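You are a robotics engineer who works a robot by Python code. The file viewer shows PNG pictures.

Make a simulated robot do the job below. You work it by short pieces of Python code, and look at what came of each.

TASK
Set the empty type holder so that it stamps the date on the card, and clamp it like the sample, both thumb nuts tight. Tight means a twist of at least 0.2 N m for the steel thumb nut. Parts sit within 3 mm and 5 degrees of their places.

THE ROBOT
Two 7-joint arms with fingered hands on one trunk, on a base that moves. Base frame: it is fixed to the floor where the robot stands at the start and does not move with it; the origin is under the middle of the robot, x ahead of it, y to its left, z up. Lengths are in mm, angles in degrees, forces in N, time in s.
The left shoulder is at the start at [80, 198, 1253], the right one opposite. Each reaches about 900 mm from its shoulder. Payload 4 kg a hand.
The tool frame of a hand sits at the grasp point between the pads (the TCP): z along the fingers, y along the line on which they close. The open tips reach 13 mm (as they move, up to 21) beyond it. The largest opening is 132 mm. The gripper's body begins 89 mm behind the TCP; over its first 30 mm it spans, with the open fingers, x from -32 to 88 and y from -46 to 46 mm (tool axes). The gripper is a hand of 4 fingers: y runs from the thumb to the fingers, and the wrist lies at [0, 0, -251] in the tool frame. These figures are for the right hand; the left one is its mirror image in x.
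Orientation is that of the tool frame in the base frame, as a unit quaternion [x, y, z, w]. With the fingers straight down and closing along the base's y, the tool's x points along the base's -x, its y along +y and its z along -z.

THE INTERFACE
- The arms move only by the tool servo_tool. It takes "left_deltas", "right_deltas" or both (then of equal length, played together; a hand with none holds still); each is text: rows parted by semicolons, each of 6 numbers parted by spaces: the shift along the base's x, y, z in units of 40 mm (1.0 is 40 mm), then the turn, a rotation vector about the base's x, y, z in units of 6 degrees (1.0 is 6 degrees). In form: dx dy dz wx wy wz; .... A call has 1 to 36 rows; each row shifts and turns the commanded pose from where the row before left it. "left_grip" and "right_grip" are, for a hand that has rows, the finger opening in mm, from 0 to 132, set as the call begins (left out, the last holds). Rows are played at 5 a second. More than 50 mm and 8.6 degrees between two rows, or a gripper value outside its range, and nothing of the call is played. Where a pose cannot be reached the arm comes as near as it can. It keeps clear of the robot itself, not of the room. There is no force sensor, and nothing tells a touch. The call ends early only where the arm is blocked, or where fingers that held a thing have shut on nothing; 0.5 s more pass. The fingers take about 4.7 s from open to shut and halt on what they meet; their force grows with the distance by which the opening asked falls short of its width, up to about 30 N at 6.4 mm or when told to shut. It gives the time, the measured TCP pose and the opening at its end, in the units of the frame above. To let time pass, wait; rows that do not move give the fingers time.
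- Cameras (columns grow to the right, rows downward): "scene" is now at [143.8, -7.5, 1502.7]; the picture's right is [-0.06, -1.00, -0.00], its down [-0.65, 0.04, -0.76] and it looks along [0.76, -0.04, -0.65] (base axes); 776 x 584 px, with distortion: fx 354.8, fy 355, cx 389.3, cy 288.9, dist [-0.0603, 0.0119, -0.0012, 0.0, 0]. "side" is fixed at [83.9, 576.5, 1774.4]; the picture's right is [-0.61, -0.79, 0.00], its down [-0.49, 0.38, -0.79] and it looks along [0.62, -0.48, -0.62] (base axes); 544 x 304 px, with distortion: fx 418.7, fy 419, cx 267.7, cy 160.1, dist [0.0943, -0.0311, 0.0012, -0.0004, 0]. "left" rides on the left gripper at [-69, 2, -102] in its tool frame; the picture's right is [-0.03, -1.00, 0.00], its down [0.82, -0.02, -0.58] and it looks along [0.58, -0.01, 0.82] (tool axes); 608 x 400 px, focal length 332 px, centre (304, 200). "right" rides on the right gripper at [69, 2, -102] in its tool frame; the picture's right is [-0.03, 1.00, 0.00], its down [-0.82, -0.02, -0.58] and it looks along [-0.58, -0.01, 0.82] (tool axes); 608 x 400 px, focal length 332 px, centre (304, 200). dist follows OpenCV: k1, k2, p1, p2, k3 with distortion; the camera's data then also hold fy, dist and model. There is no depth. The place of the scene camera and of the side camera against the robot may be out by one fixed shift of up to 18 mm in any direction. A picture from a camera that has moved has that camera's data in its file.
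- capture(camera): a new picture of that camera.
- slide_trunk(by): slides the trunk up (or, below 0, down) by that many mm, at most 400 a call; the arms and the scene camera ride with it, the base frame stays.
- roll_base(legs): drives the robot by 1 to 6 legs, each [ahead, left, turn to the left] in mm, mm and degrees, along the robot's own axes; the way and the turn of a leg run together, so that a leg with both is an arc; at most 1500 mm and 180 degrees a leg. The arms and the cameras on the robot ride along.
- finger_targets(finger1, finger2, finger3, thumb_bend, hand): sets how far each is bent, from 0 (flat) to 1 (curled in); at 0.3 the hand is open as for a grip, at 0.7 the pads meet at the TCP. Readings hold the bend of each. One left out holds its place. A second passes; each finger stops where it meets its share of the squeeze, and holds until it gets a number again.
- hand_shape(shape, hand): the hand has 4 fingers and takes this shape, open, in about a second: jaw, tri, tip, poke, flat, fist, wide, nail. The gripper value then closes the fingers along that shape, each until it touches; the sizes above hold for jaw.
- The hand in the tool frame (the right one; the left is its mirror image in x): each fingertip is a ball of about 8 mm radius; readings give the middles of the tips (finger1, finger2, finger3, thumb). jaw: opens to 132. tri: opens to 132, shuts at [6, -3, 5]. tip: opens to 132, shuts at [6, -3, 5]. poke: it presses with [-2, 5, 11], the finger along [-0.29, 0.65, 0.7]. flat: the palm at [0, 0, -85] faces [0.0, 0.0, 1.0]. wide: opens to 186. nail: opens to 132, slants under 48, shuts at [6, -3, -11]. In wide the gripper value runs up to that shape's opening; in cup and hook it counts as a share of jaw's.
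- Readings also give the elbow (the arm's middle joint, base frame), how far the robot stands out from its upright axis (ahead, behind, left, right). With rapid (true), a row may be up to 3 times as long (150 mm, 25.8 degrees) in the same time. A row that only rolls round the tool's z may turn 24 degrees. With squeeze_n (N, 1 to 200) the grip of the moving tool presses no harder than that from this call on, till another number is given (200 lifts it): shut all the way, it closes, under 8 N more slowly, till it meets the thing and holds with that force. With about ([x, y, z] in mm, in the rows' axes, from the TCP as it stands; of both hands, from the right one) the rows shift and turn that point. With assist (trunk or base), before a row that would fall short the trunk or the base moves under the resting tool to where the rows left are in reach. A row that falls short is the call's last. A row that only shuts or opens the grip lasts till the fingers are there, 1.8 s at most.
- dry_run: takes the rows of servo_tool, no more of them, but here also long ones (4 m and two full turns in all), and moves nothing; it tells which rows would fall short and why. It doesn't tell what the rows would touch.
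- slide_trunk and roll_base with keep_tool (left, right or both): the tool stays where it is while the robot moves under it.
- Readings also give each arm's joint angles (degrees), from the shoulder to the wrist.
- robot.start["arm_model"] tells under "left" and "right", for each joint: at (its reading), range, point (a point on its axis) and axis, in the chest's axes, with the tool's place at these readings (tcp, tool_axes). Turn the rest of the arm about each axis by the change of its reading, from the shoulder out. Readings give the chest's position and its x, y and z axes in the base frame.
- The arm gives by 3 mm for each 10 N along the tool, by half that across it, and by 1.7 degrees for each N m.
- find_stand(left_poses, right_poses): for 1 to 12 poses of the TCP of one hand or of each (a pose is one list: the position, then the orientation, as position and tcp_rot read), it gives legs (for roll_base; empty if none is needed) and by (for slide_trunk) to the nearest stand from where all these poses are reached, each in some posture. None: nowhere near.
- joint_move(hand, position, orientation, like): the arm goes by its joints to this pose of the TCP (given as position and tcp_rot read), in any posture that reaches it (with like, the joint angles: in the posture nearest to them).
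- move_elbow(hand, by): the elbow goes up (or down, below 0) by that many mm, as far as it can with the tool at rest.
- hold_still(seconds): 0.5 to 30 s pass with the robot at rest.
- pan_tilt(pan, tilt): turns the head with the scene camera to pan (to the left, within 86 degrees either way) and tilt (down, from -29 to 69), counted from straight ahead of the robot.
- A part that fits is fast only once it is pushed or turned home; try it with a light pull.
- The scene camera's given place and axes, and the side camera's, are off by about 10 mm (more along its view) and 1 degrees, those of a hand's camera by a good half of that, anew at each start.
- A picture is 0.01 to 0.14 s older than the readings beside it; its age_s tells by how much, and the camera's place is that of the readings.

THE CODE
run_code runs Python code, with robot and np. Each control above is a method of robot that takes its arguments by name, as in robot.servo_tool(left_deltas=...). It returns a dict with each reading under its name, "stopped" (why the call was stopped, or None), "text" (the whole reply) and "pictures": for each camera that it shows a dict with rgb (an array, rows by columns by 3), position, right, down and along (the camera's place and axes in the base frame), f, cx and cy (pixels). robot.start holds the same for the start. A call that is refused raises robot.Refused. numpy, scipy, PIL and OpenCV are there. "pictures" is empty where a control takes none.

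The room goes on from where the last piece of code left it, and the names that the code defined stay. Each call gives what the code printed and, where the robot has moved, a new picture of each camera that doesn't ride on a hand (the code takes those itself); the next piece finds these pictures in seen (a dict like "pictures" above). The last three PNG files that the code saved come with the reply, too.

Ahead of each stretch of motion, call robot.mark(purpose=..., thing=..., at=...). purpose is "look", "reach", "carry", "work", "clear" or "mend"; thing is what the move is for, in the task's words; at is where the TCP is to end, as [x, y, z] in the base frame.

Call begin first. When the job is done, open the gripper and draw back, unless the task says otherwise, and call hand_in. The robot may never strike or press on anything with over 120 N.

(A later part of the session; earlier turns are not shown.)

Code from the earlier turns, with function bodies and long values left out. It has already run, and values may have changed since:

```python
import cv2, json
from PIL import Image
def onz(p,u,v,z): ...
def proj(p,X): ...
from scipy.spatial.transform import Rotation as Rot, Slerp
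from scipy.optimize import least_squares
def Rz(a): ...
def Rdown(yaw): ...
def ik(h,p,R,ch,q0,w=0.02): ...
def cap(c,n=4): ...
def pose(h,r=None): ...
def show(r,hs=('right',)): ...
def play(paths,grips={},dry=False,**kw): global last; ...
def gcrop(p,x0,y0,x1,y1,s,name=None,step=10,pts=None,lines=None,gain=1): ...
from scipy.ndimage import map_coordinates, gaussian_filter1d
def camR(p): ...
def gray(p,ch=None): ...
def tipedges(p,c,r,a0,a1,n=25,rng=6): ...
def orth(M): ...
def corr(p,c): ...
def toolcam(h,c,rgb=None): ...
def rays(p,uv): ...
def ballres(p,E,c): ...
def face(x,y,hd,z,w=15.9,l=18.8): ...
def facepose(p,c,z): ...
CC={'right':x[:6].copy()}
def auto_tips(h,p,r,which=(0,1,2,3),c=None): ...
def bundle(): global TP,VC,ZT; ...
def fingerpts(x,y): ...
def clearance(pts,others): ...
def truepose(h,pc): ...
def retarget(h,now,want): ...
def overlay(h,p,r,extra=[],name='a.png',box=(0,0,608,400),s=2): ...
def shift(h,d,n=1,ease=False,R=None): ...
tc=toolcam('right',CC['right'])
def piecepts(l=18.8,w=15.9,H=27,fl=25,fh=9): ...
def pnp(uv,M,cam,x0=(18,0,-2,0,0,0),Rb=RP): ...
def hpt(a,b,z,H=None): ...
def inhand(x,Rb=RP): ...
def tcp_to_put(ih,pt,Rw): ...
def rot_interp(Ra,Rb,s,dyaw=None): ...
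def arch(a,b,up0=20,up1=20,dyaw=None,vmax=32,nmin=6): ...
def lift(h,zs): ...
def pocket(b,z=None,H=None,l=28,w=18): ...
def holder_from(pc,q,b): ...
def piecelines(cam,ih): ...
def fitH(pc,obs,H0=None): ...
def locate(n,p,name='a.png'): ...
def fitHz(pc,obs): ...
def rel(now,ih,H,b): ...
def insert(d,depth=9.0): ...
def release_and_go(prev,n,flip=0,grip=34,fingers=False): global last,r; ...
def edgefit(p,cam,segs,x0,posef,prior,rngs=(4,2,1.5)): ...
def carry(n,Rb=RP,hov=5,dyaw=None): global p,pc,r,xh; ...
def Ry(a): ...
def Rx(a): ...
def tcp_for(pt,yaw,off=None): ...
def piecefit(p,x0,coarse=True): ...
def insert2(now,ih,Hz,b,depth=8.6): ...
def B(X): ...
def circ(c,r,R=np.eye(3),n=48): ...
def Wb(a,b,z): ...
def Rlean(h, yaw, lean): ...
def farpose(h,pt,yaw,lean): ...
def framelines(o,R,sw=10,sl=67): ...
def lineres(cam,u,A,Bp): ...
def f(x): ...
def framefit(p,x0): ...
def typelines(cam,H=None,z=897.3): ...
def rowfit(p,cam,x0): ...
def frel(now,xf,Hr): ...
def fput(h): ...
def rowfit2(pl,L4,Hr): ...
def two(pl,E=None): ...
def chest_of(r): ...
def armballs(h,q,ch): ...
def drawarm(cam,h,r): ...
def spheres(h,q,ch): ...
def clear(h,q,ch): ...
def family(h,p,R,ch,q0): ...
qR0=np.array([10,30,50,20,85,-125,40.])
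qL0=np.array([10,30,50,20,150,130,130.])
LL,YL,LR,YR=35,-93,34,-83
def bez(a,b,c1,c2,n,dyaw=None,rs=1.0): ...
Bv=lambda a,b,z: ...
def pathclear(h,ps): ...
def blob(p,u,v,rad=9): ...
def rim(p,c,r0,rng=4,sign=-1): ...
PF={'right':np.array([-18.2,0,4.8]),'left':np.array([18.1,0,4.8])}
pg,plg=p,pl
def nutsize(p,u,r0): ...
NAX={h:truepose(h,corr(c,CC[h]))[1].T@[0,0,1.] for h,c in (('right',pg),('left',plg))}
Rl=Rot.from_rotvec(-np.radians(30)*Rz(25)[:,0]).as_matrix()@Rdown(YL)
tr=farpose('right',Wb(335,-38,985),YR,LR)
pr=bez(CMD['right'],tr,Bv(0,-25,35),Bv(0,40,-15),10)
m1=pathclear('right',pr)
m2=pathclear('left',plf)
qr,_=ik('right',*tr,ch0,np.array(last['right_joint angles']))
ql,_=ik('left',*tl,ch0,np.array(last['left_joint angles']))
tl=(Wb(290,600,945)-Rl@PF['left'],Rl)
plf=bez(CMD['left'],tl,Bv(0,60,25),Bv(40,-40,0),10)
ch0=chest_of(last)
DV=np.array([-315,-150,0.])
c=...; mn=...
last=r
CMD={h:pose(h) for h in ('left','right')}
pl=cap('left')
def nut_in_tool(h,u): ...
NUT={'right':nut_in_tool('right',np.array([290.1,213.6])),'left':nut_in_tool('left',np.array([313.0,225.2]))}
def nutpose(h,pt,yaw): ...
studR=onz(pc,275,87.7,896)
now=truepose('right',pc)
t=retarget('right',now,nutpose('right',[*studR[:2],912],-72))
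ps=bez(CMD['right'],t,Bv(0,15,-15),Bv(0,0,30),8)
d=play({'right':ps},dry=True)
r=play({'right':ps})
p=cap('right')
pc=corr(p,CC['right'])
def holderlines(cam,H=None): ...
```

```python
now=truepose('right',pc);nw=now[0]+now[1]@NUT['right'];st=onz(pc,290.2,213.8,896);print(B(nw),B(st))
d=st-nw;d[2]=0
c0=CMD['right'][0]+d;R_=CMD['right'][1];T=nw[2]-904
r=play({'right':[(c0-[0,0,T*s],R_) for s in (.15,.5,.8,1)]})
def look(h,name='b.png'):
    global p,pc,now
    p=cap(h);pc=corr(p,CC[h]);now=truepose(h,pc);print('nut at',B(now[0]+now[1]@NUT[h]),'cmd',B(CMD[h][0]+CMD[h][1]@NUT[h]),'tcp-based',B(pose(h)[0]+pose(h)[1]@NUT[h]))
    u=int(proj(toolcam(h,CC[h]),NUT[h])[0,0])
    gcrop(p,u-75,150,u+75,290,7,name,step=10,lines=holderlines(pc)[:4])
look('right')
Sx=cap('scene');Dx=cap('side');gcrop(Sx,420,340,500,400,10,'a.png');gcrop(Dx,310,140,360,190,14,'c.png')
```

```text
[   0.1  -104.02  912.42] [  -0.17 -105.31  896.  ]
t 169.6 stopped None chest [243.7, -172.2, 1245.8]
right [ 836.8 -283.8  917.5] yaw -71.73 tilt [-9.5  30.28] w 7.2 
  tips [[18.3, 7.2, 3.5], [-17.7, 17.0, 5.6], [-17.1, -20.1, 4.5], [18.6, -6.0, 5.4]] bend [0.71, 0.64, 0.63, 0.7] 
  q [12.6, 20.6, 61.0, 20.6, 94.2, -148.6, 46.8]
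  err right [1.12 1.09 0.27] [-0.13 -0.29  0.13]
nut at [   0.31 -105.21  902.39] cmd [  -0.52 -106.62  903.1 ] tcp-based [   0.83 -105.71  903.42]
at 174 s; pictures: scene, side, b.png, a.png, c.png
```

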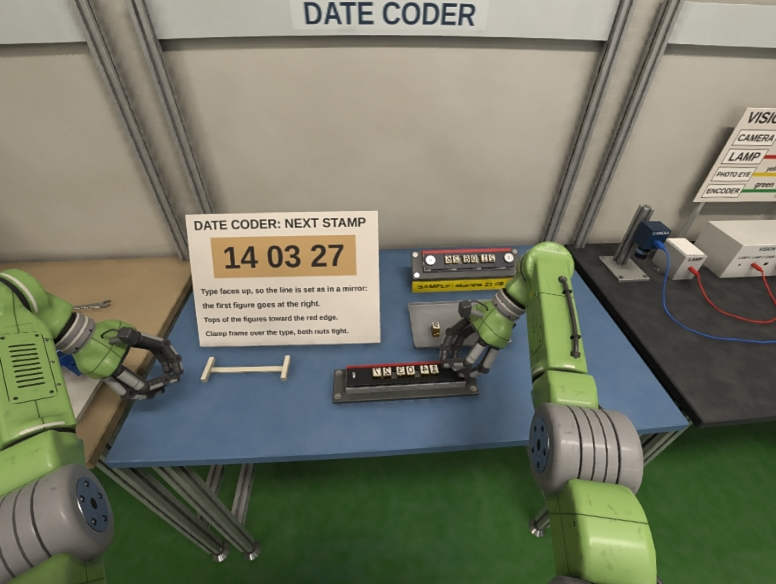

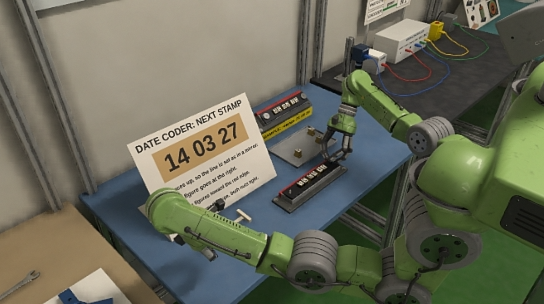

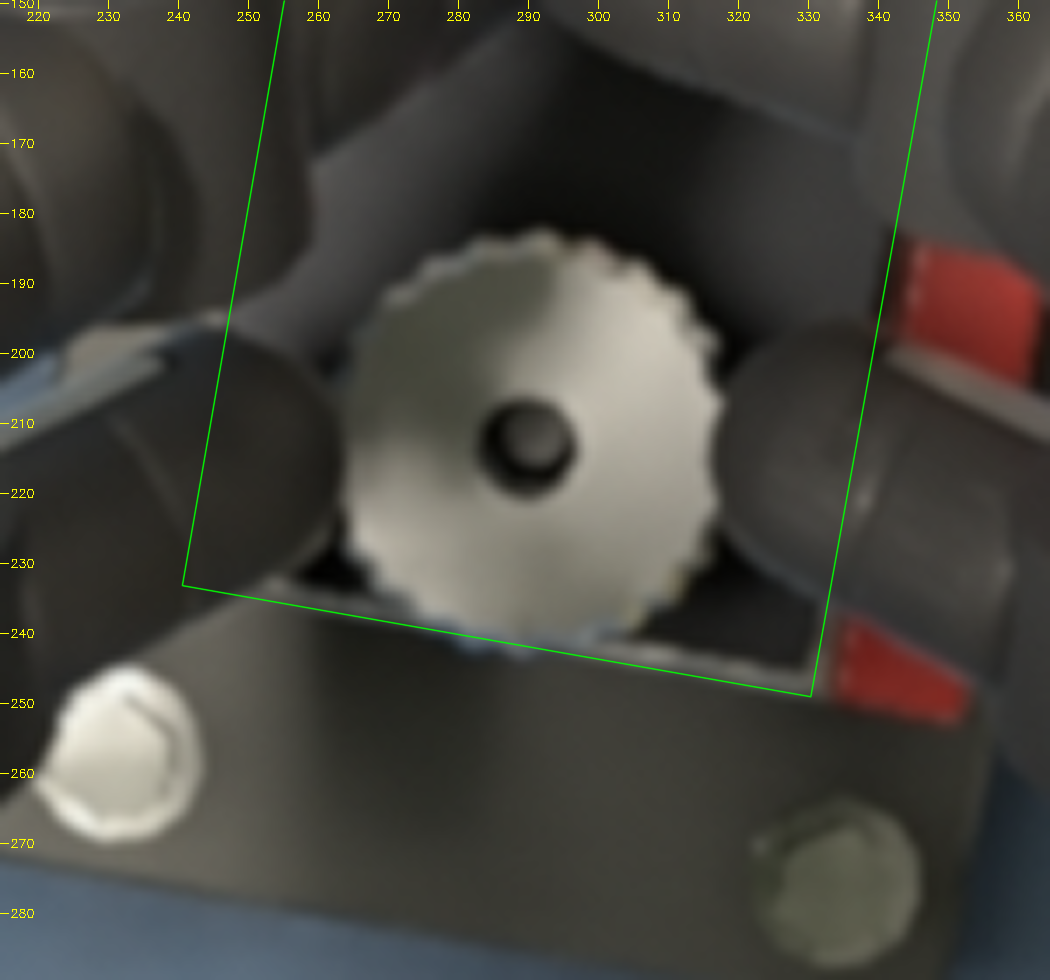

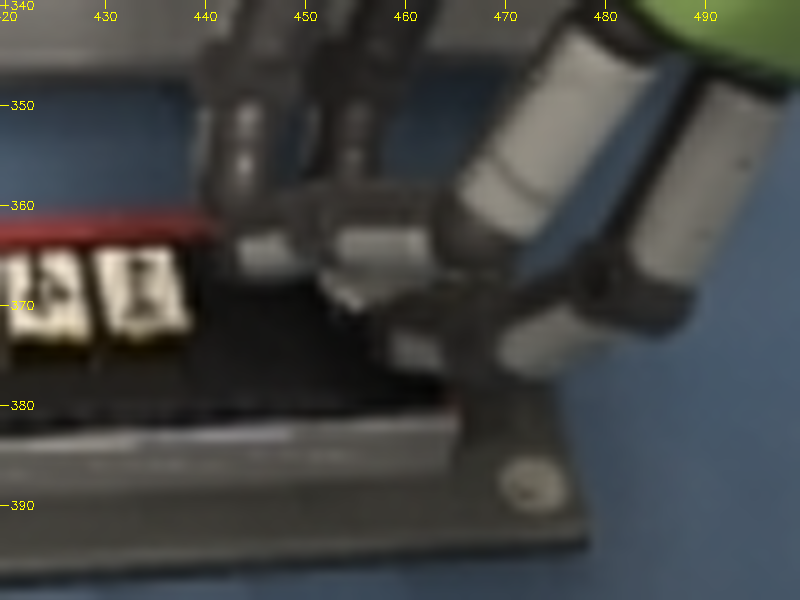

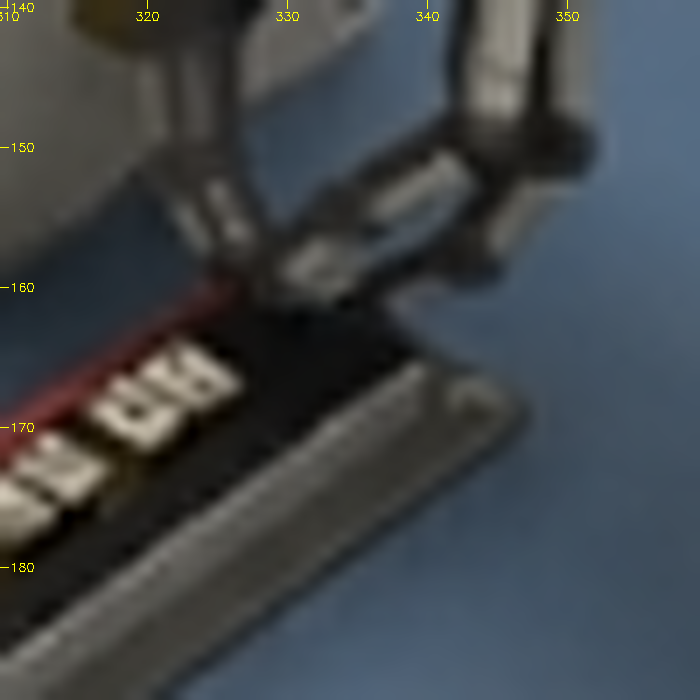

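```python
def track_dz(pa,pb,h,regions):
    ca=corr(pa,CC[h]);ga=cv2.cvtColor(pa['rgb'],cv2.COLOR_RGB2GRAY);gb=cv2.cvtColor(pb['rgb'],cv2.COLOR_RGB2GRAY)
    X=[];U=[]
    for (u,v,z) in regions:
        w=13;T=ga[v-w:v+w+1,u-w:u+w+1];y0,x0=max(0,v-w-16),max(0,u-w-16);Sg=gb[y0:v+w+17,x0:u+w+17]
        m=cv2.matchTemplate(cv2.resize(Sg,None,fx=6,fy=6,interpolation=cv2.INTER_CUBIC),cv2.resize(T,None,fx=6,fy=6,interpolation=cv2.INTER_CUBIC),cv2.TM_CCOEFF_NORMED)
        _,sc,_,loc=cv2.minMaxLoc(m)
        if sc>.85: X.append(onz(ca,u,v,z));U.append((x0+loc[0]/6+w,y0+loc[1]/6+w))
    X=np.array(X);U=np.array(U);ta=truepose(h,ca);n0=ta[0]+ta[1]@NUT[h]
    def f(x):
        Xi=(X-n0-x[:3])@Rot.from_rotvec(np.radians(x[3:])).as_matrix()+n0
        return np.r_[(proj(ca,Xi)-U).ravel()/.3,x[3:]/.2]
    s=least_squares(f,np.zeros(6));print('moved',s.x,len(X),'rms',np.sqrt(np.mean(s.fun**2)).round(2));return s.x
REG=[(556,226,879.5),(472,122,857),(316,75,897),(326,14,897),(232,257,860),(334,275,860),(350,250,878.5)]
pa=p
r=play({'right':shift('right',[0,0,-3],2)})
look('right');_=track_dz(pa,p,'right',REG)
```

```text
t 177.2 stopped None chest [243.7, -171.8, 1245.8]
right [ 835.7 -283.6  915.4] yaw -71.90 tilt [-9.46 30.3 ] w 6.7 
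  tips [[18.3, 7.2, 3.5], [-18.3, 17.6, 5.3], [-17.1, -20.1, 4.5], [18.6, -6.0, 5.4]] bend [0.71, 0.64, 0.63, 0.7] 
  q [12.6, 20.4, 60.6, 21.0, 93.9, -148.2, 46.3]
  err right [0.02 1.29 1.17] [-0.14 -0.25 -0.02]
nut at [  -0.18 -104.46  900.6 ] cmd [  -0.52 -106.62  900.1 ] tcp-based [  -0.28 -105.38  901.32]
moved [-0.22  0.02 -2.73  0.08  0.21  0.02] 6 rms 0.67
at 179 s; pictures: scene, side, b.png
```

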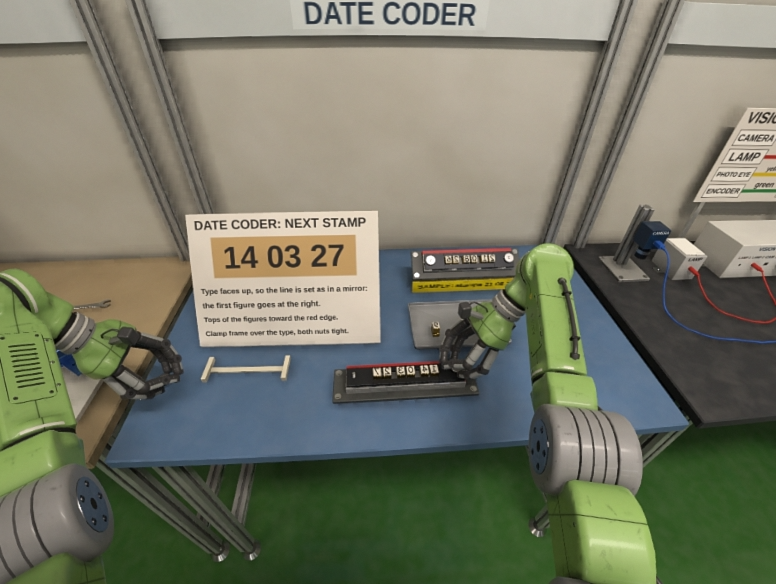

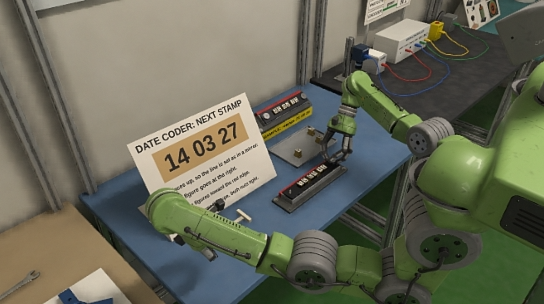

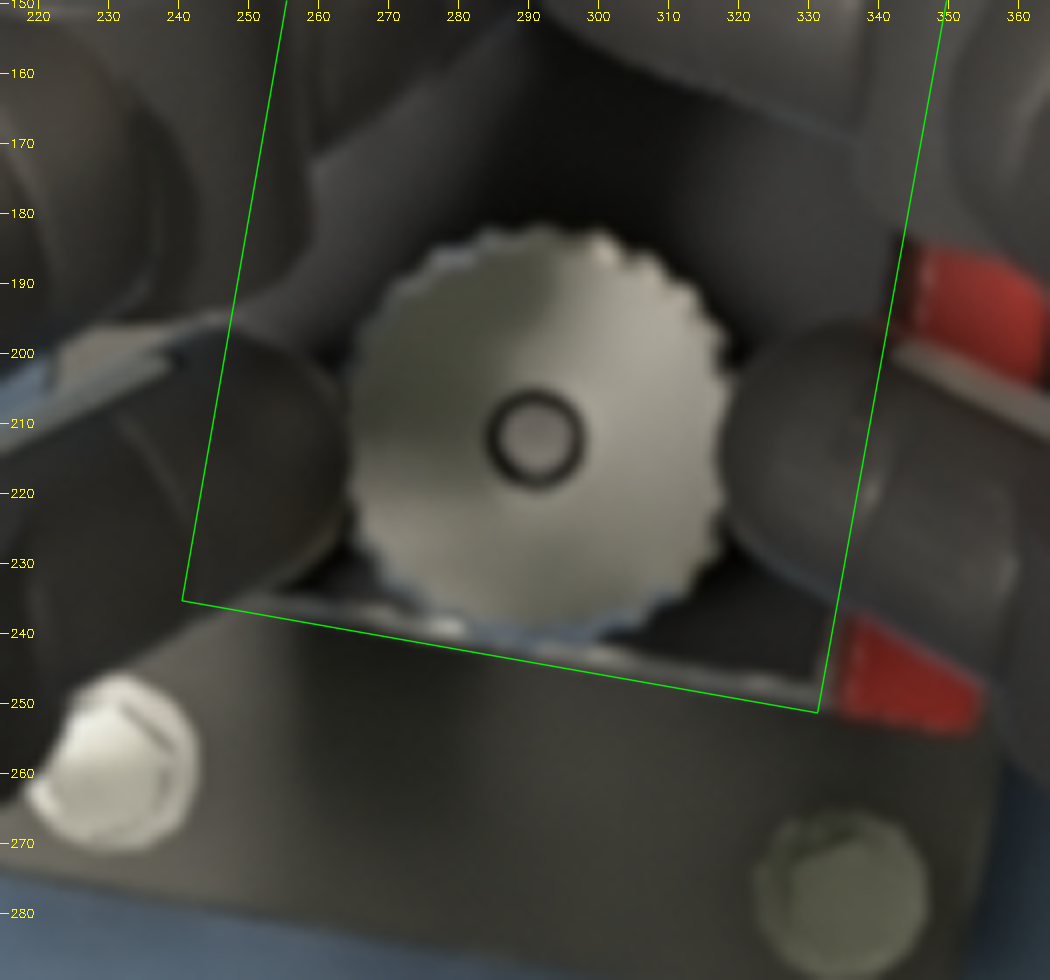

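```python
pa=p
r=play({'right':shift('right',[0,0,-2.5],2)})
look('right');_=track_dz(pa,p,'right',REG)
```

```text
t 181.5 stopped None chest [243.2, -171.2, 1245.2]
right [ 836.6 -284.   913.9] yaw -71.90 tilt [-9.46 30.3 ] w 6.7 
  tips [[18.3, 7.2, 3.5], [-18.3, 17.6, 5.3], [-17.1, -20.1, 4.5], [18.6, -6.0, 5.4]] bend [0.71, 0.64, 0.63, 0.7] 
  q [12.6, 20.6, 60.1, 21.2, 93.6, -147.9, 46.0]
  err right [0.92 0.89 2.17] [-0.14 -0.25 -0.02]
nut at [  -0.37 -104.95  899.31] cmd [  -0.52 -106.62  897.6 ] tcp-based [   0.56 -105.89  899.82]
moved [ 0.09 -0.27 -0.77  0.11  0.01  0.11] 7 rms 1.54
at 183 s; pictures: scene, side, b.png
```

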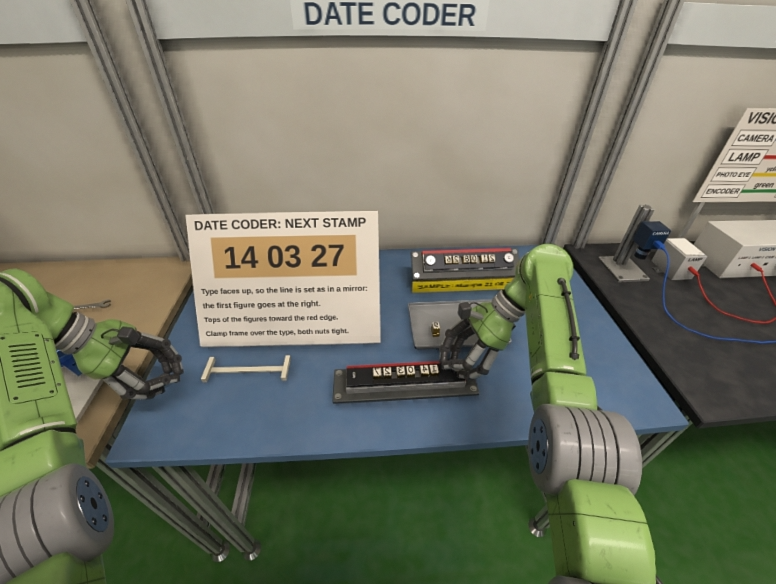

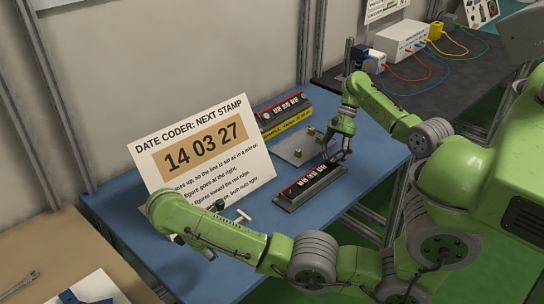

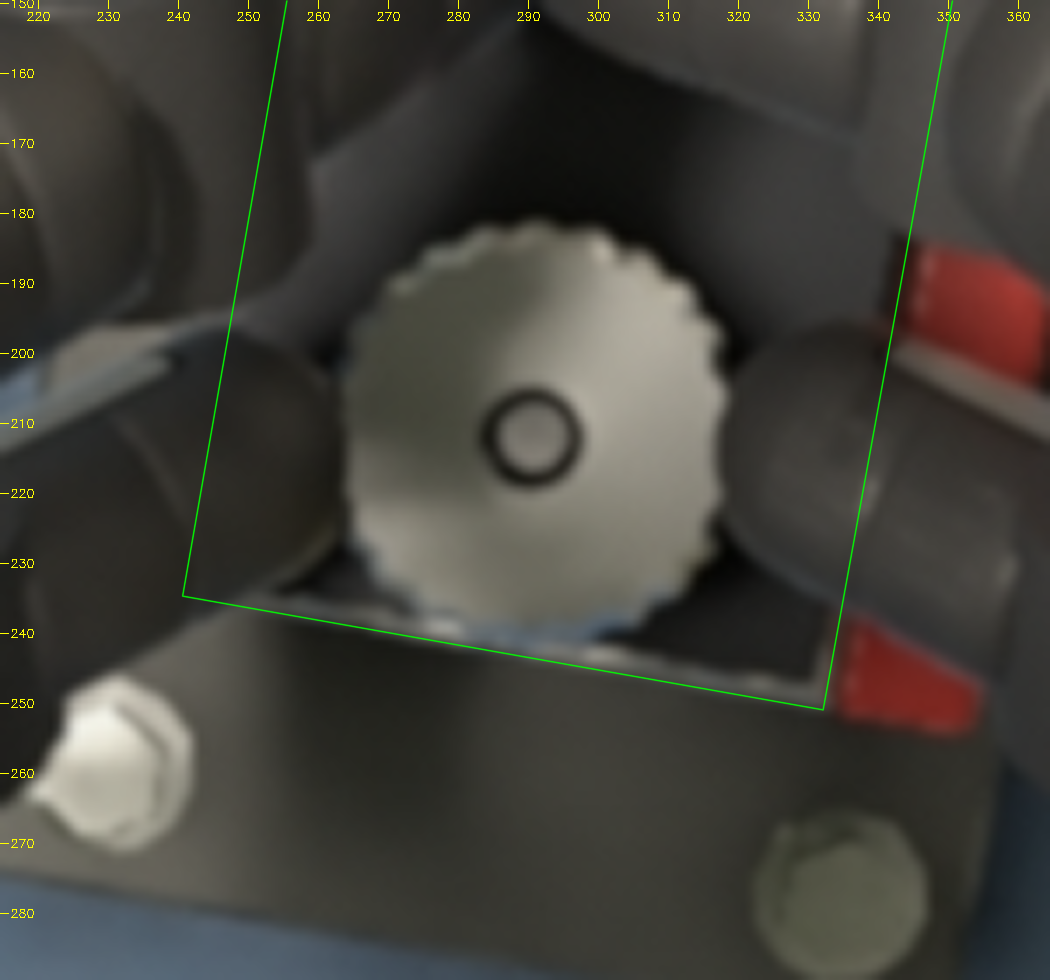

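```python
SR=Wb(-0.2,-105,0)
robot.mark(purpose="reach",thing="right thumb nut, upright grip for turning",at=[*SR[:2].round().tolist(),901])
r=play({'right':shift('right',[0,0,2])},{'right':34}) if False else play({'right':[CMD['right']]},{'right':34})
r=play({'right':lift('right',[7,18])})
p=cap('right');gcrop(p,215,150,365,290,5,'c.png')
off=CMD['right'][0]-pose('right')[0];print(off)
t=(np.array([SR[0]-0.3,SR[1]-1.2,918.]),Rdown(-40))
ps=[(CMD['right'][0]+(t[0]-CMD['right'][0])*s+[0,0,5*np.sin(np.pi*s)],rot_interp(CMD['right'][1],t[1],s)) for s in np.linspace(0,1,7)[1:]]
ps+=[(t[0],Rdown(y)) for y in np.linspace(-40,135,9)[1:]]
d=play({'right':ps},dry=True);assert 'every row is in reach' in d['text']
r=play({'right':ps},{'right':16})
p=cap('right');pc=corr(p,CC['right'])
overlay('right',p,r,holderlines(pc)+[proj(pc,circ([*SR[:2],z],12.75)) for z in (890.5,901)],name='a.png');gcrop(p,230,95,360,215,8,'b.png',gain=1.3)
Sx=cap('scene');
```

```text
t 184.6 stopped None chest [243.7, -171.6, 1245.1]
right [ 837.7 -284.2  912.1] yaw -71.90 tilt [-9.46 30.3 ] w 33.8 
  tips [[17.3, 24.4, 4.8], [-17.8, 25.0, 4.4], [-18.2, -25.7, 4.7], [18.6, -24.5, 5.2]] bend [0.6, 0.6, 0.6, 0.6] 
  q [12.6, 20.5, 60.1, 21.2, 93.5, -147.9, 46.0]
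  err right [2.02 0.69 0.37] [-0.14 -0.25 -0.02]
t 185.6 stopped None chest [243.6, -171.5, 1245.1]
right [ 834.4 -283.9  930.9] yaw -71.90 tilt [-9.46 30.3 ] w 33.8 
  tips [[17.3, 24.4, 4.8], [-17.8, 25.0, 4.4], [-18.2, -25.7, 4.7], [18.6, -24.5, 5.2]] bend [0.6, 0.6, 0.6, 0.6] 
  q [12.5, 20.6, 64.0, 18.3, 95.4, -149.9, 48.3]
  err right [-1.28  0.99  1.17] [-0.14 -0.25 -0.02]
[ 1.28 -0.99 -1.17]
every row is in reach
right fingertips at the last pose, as now bent (base frame): [[834.0, -326.0, 914.0], [808.0, -301.0, 914.0], [844.0, -265.0, 913.0], [869.0, -291.0, 913.0]]
t 191.2 stopped None chest [243.7, -171.3, 1247.0]
right [ 838.2 -295.9  918.4] yaw 135.08 tilt [-0.19 -0.17] w 15.8 
  tips [[17.4, 15.9, 5.6], [-17.9, 16.4, 4.1], [-18.0, -16.4, 5.2], [17.9, -16.0, 5.2]] bend [0.65, 0.65, 0.65, 0.65] 
  q [-1.0, 14.9, 54.0, 49.5, 75.4, -165.2, -142.2]
  err right [0.25 0.24 0.4 ] [-0.17  0.19  0.08]
at 195 s; pictures: scene, side, c.png, a.png, b.png
```

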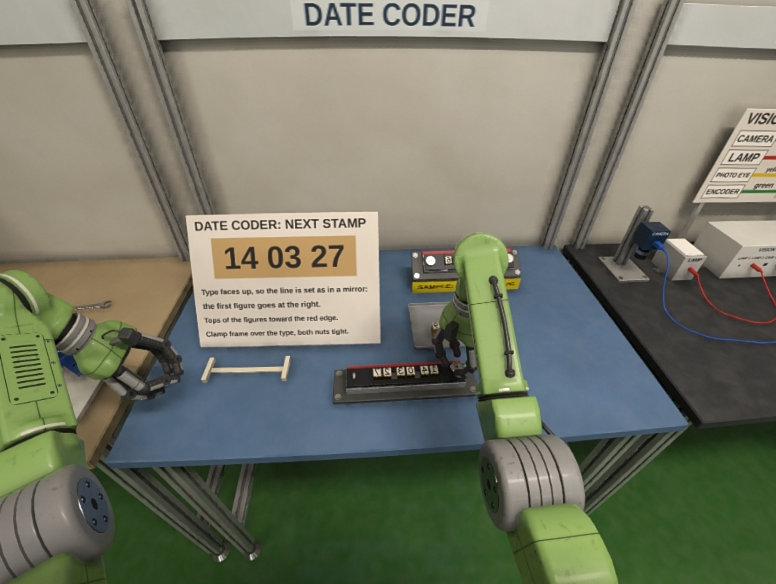

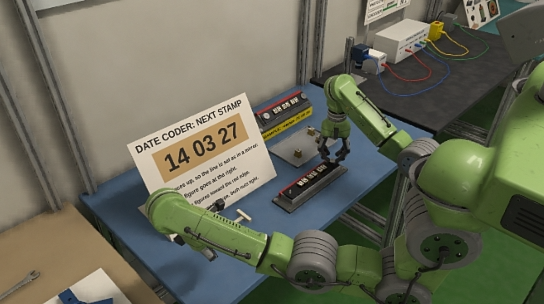

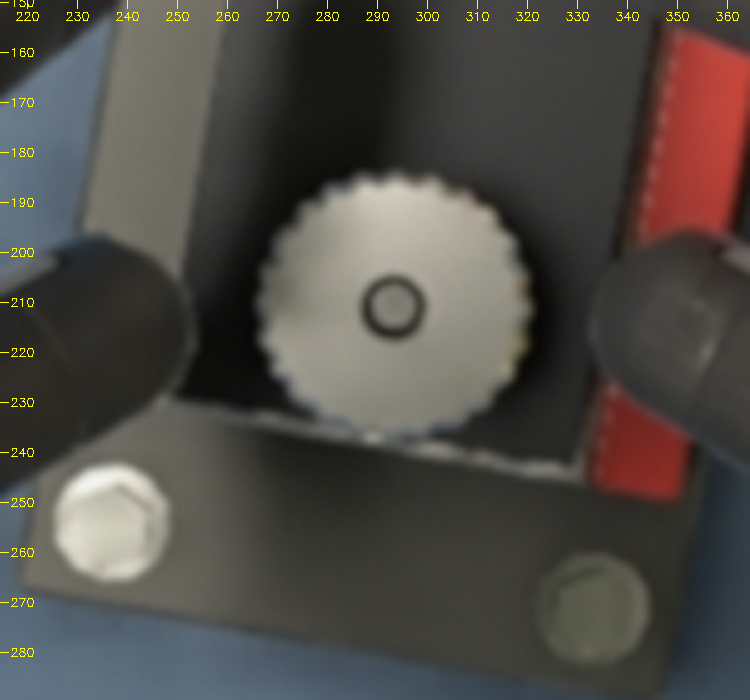

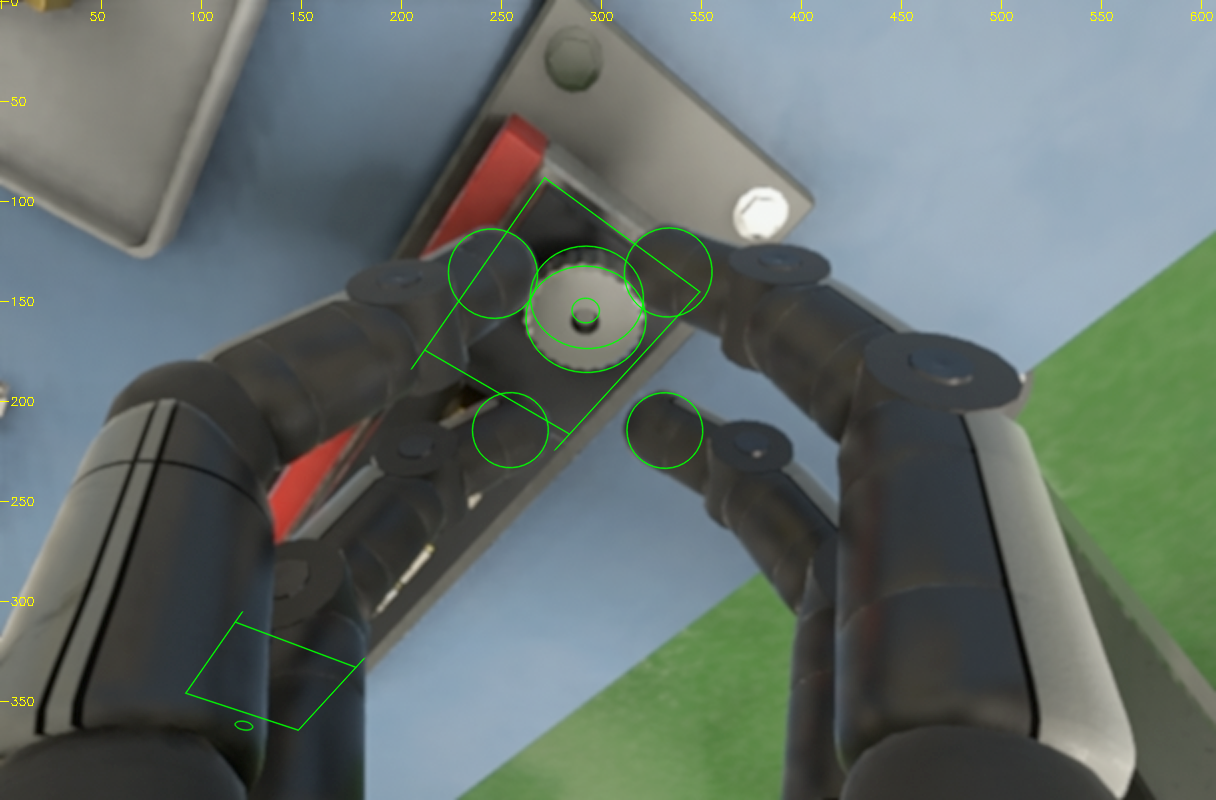

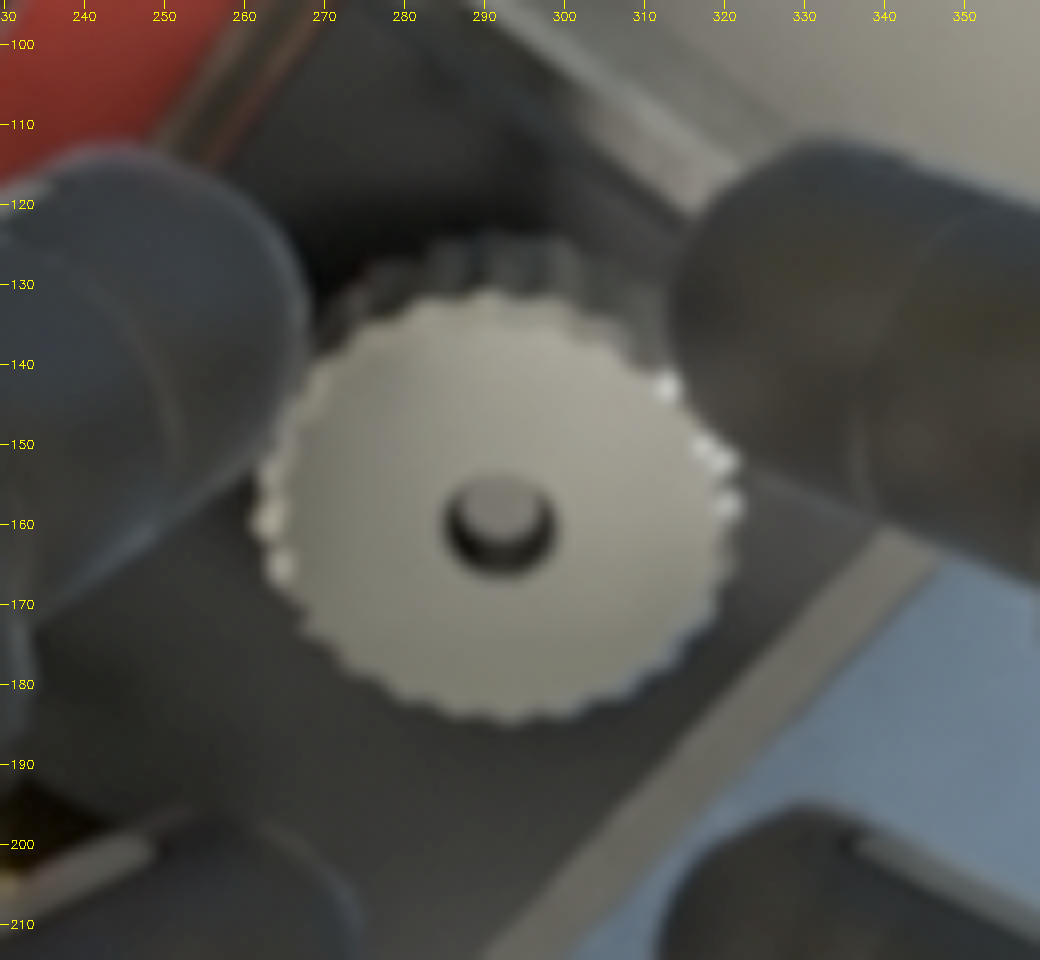

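```python
now=truepose('right',pc)
for z in (898,899.5,901): print(z,onz(pc,292,160.2,z)-now[0],B(onz(pc,292,160.2,z)))
print('stud',onz(pc,292,157.9,896)-now[0],B(onz(pc,292,157.9,896)),now[0])
d=onz(pc,292,160.2,899.5)-now[0];d[:2]*=.6;d[2]=900-now[0][2]
r=play({'right':shift('right',d,4,True)})
pa=cap('right');gcrop(pa,220,105,370,245,6,'a.png',gain=1.3)
robot.mark(purpose="work",thing="right thumb nut, screw it down",at=[*SR[:2].round().tolist(),900])
r=play({'right':[CMD['right']]},{'right':0},squeeze_n=20)
p=cap('right');gcrop(p,220,105,370,245,6,'b.png',gain=1.3,pts=proj(tc,np.array([[0,0,0.5]])))
print(truepose('right',corr(p,CC['right']))[0])
```

```text
898 [ -0.26   0.61 -21.02] [  -0.83 -103.66  898.  ]
899.5 [  0.27   0.   -19.52] [  -0.38 -104.33  899.5 ]
901 [  0.8   -0.61 -18.02] [   0.07 -105.    901.  ]
stud [ -0.18   0.59 -23.02] [  -0.76 -103.68  896.  ] [ 837.72 -294.29  919.02]
t 197.9 stopped None chest [243.7, -171.2, 1247.4]
right [ 839.3 -294.4  900.5] yaw 135.08 tilt [-0.19 -0.17] w 15.8 
  tips [[17.4, 15.9, 5.6], [-17.9, 16.4, 4.1], [-17.3, -15.3, 5.3], [17.9, -16.0, 5.2]] bend [0.65, 0.65, 0.65, 0.65] 
  q [-1.0, 14.6, 51.1, 50.9, 69.3, -158.7, -148.3]
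  err right [1.18 1.73 1.52] [-0.17  0.19  0.08]
t 201.1 stopped None chest [243.8, -171.2, 1247.3]
right [ 838.7 -294.   899.6] yaw 134.97 tilt [-0.19 -0.17] w 0.0 
  tips [[17.6, 5.8, 4.8], [-17.5, 5.0, 2.8], [-18.5, -4.6, 4.1], [18.7, -6.6, 3.9]] bend [0.71, 0.71, 0.71, 0.71] 
  q [-1.0, 14.5, 50.9, 51.2, 69.1, -158.6, -148.3]
  err right [0.58 2.13 0.62] [-0.17  0.19 -0.03]
[ 838.68 -295.28  898.85]
at 203 s; pictures: scene, side, a.png, b.png
```

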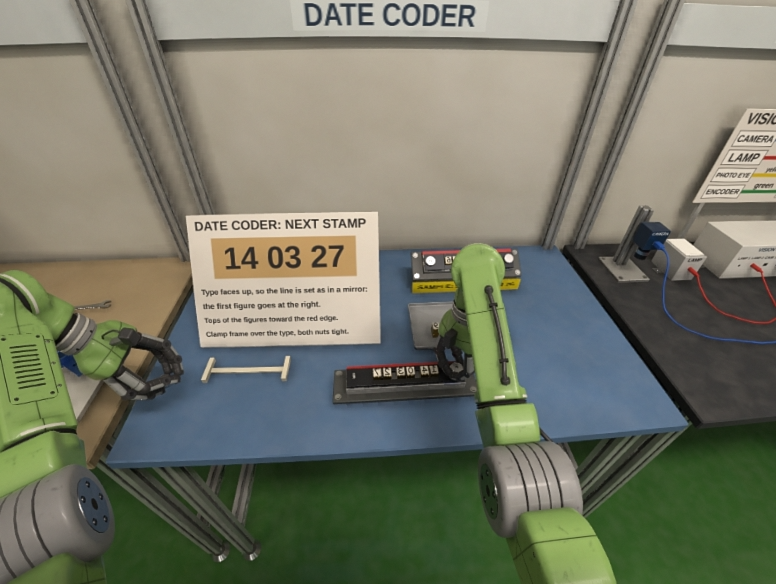

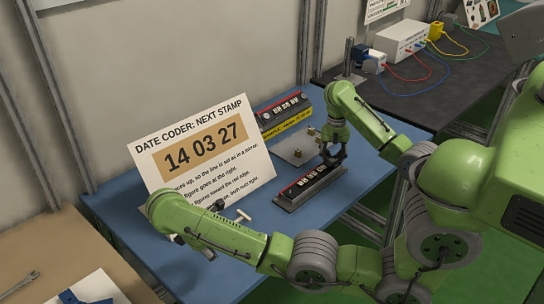

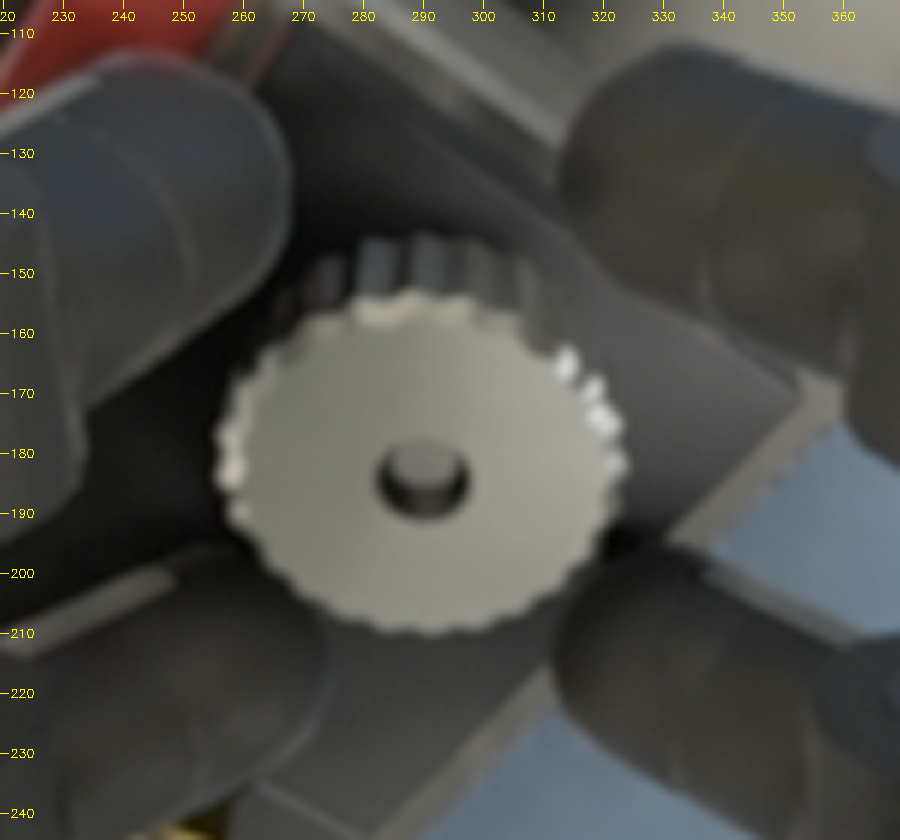

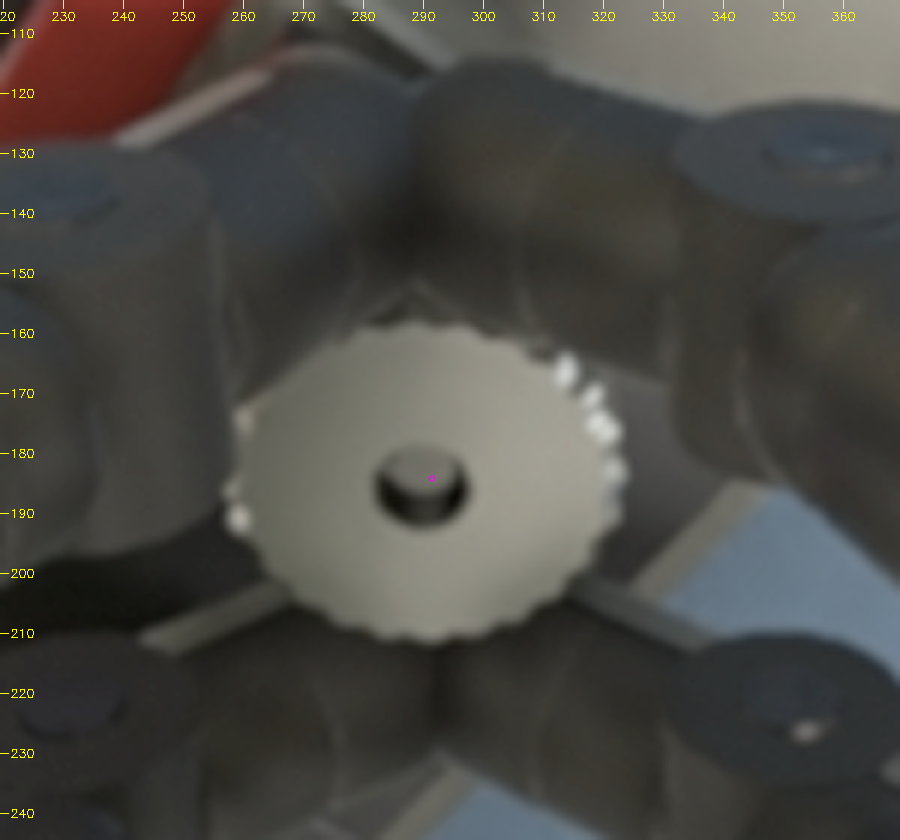

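```python
def roll(h,ang,dz=0,step=16):
    n=int(np.ceil(abs(ang)/step));return [(CMD[h][0]+[0,0,dz*s],Rz(ang*s)@CMD[h][1]) for s in np.linspace(0,1,n+1)[1:]]
def knurl(h,p,u,zt=0.):
    t=toolcam(h,CC[h]);d=rays(t,np.array(u))[0];c=t['position']+d*(zt-t['position'][2])/d[2]
    a=np.radians(np.arange(135,225,.5));g=gray(p)
    pr=np.mean([map_coordinates(g,proj(t,c+np.stack([rr*np.cos(a)*(1 if h=='right' else -1),rr*np.sin(a),0*a],1)).T[::-1],order=1) for rr in np.arange(11.5,13.6,.25)],0)
    pr=pr-gaussian_filter1d(pr,20);w=np.hanning(len(a));z=(pr*w*np.exp(-24j*a)).sum()
    return round(np.degrees(np.angle(z))/24,1),round(abs(z)/w.sum(),1)
p1=p
ps=roll('right',-307.5)
d=play({'right':ps},dry=True);assert 'every row is in reach' in d['text']
r=play({'right':ps})
p=cap('right');print(truepose('right',corr(p,CC['right']))[0])
def pair(pa,pb,name='b.png',box=(235,135,345,235)):
    Image.fromarray(np.hstack([gcrop(q,*box,6,None,gain=1.3) for q in (pa,pb)])).save(name)
pair(p1,p);overlay('right',p,r,name='a.png')
```

```text
every row is in reach
right fingertips at the last pose, as now bent (base frame): [[857.0, -298.0, 896.0], [821.0, -303.0, 896.0], [820.0, -293.0, 896.0], [857.0, -287.0, 896.0]]
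t 209.7 stopped None chest [244.4, -172.5, 1242.9]
right [ 838.9 -294.3  899.9] yaw -172.78 tilt [-0.09 -0.35] w 0.0 
  tips [[17.5, 2.2, 5.3], [-18.0, 6.2, 5.8], [-17.7, -1.0, 3.0], [18.4, -4.4, 5.6]] bend [0.72, 0.71, 0.73, 0.7] 
  q [-1.2, 10.7, 87.6, 1.2, 42.7, -123.6, 133.3]
  err right [0.78 1.83 0.92] [-0.35  0.09 -0.28]
[ 838.12 -294.61  899.86]
at 211 s; pictures: scene, side, b.png, a.png
```

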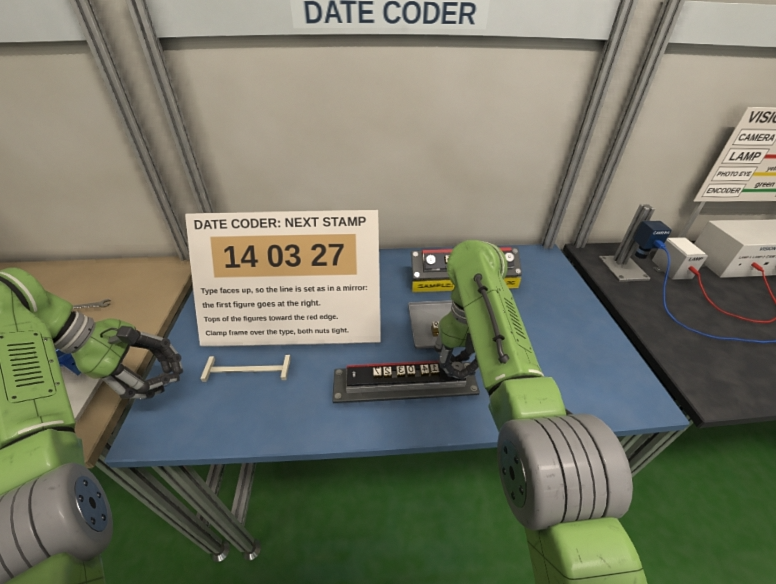

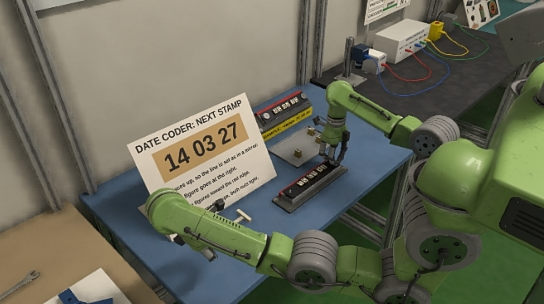

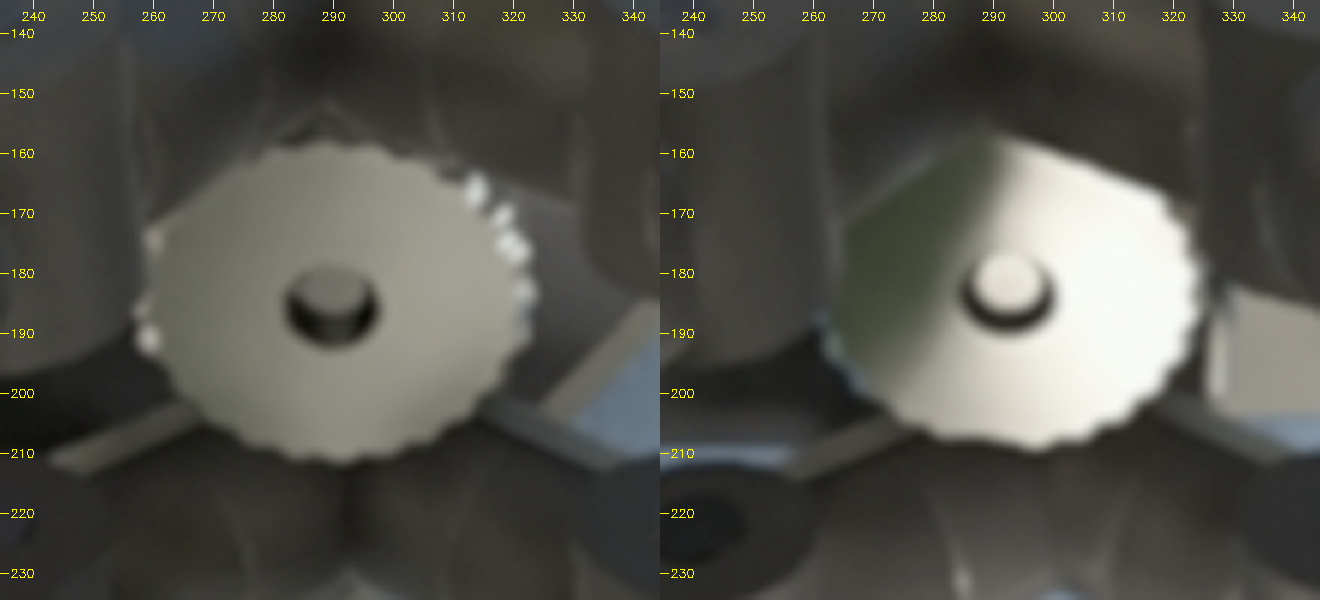

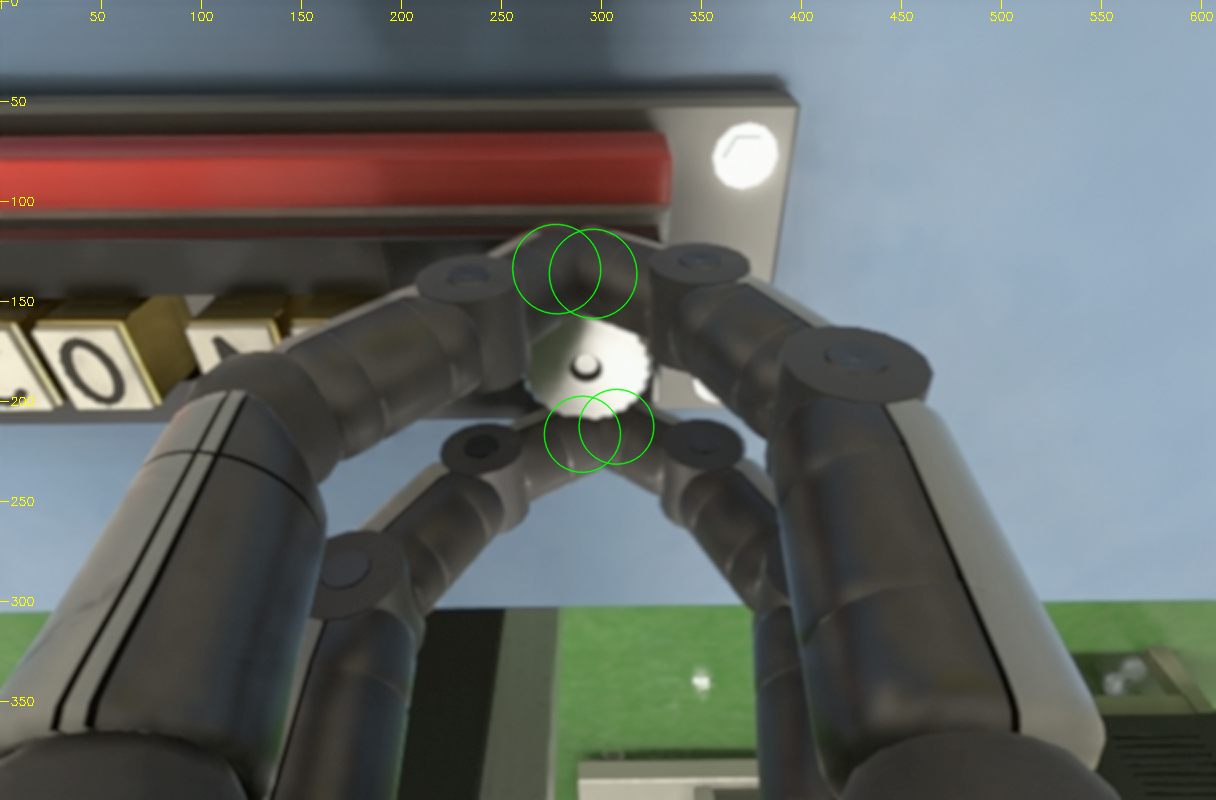

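```python
def rewind(h,ang,dz=0,op=17):
    global r
    r=play({h:[CMD[h]]},{h:op});po=cap(h)
    r=play({h:roll(h,ang,dz,22)});return po,cap(h)
po,pb=rewind('right',307.5,-0.5)
pair(po,pb,'a.png');print(truepose('right',corr(pb,CC['right']))[0])
```

```text
t 214.9 stopped None chest [244.0, -172.6, 1242.8]
right [ 839.  -295.4  898.8] yaw -172.32 tilt [-0.32 -0.37] w 14.4 
  tips [[18.0, 8.8, 2.2], [-17.9, 7.2, 1.1], [-17.9, -7.0, 2.1], [18.6, -10.1, 2.1]] bend [0.71, 0.72, 0.71, 0.66] 
  q [-1.1, 10.8, 87.4, 1.2, 42.8, -123.7, 133.0]
  err right [ 0.88  0.73 -0.18] [-0.37  0.32  0.18]
t 220.7 stopped None chest [243.2, -171.4, 1247.0]
right [ 838.7 -296.   900.9] yaw 134.82 tilt [-0.15 -0.06] w 17.0 
  tips [[17.4, 15.6, 5.3], [-18.6, 15.5, 5.2], [-18.1, -16.4, 4.5], [18.8, -17.2, 5.7]] bend [0.65, 0.65, 0.65, 0.65] 
  q [-1.0, 14.0, 52.9, 49.2, 67.9, -157.1, -149.5]
  err right [0.58 0.13 2.42] [-0.06  0.15 -0.18]
[ 838.44 -295.55  900.83]
at 222 s; pictures: scene, side, a.png
```

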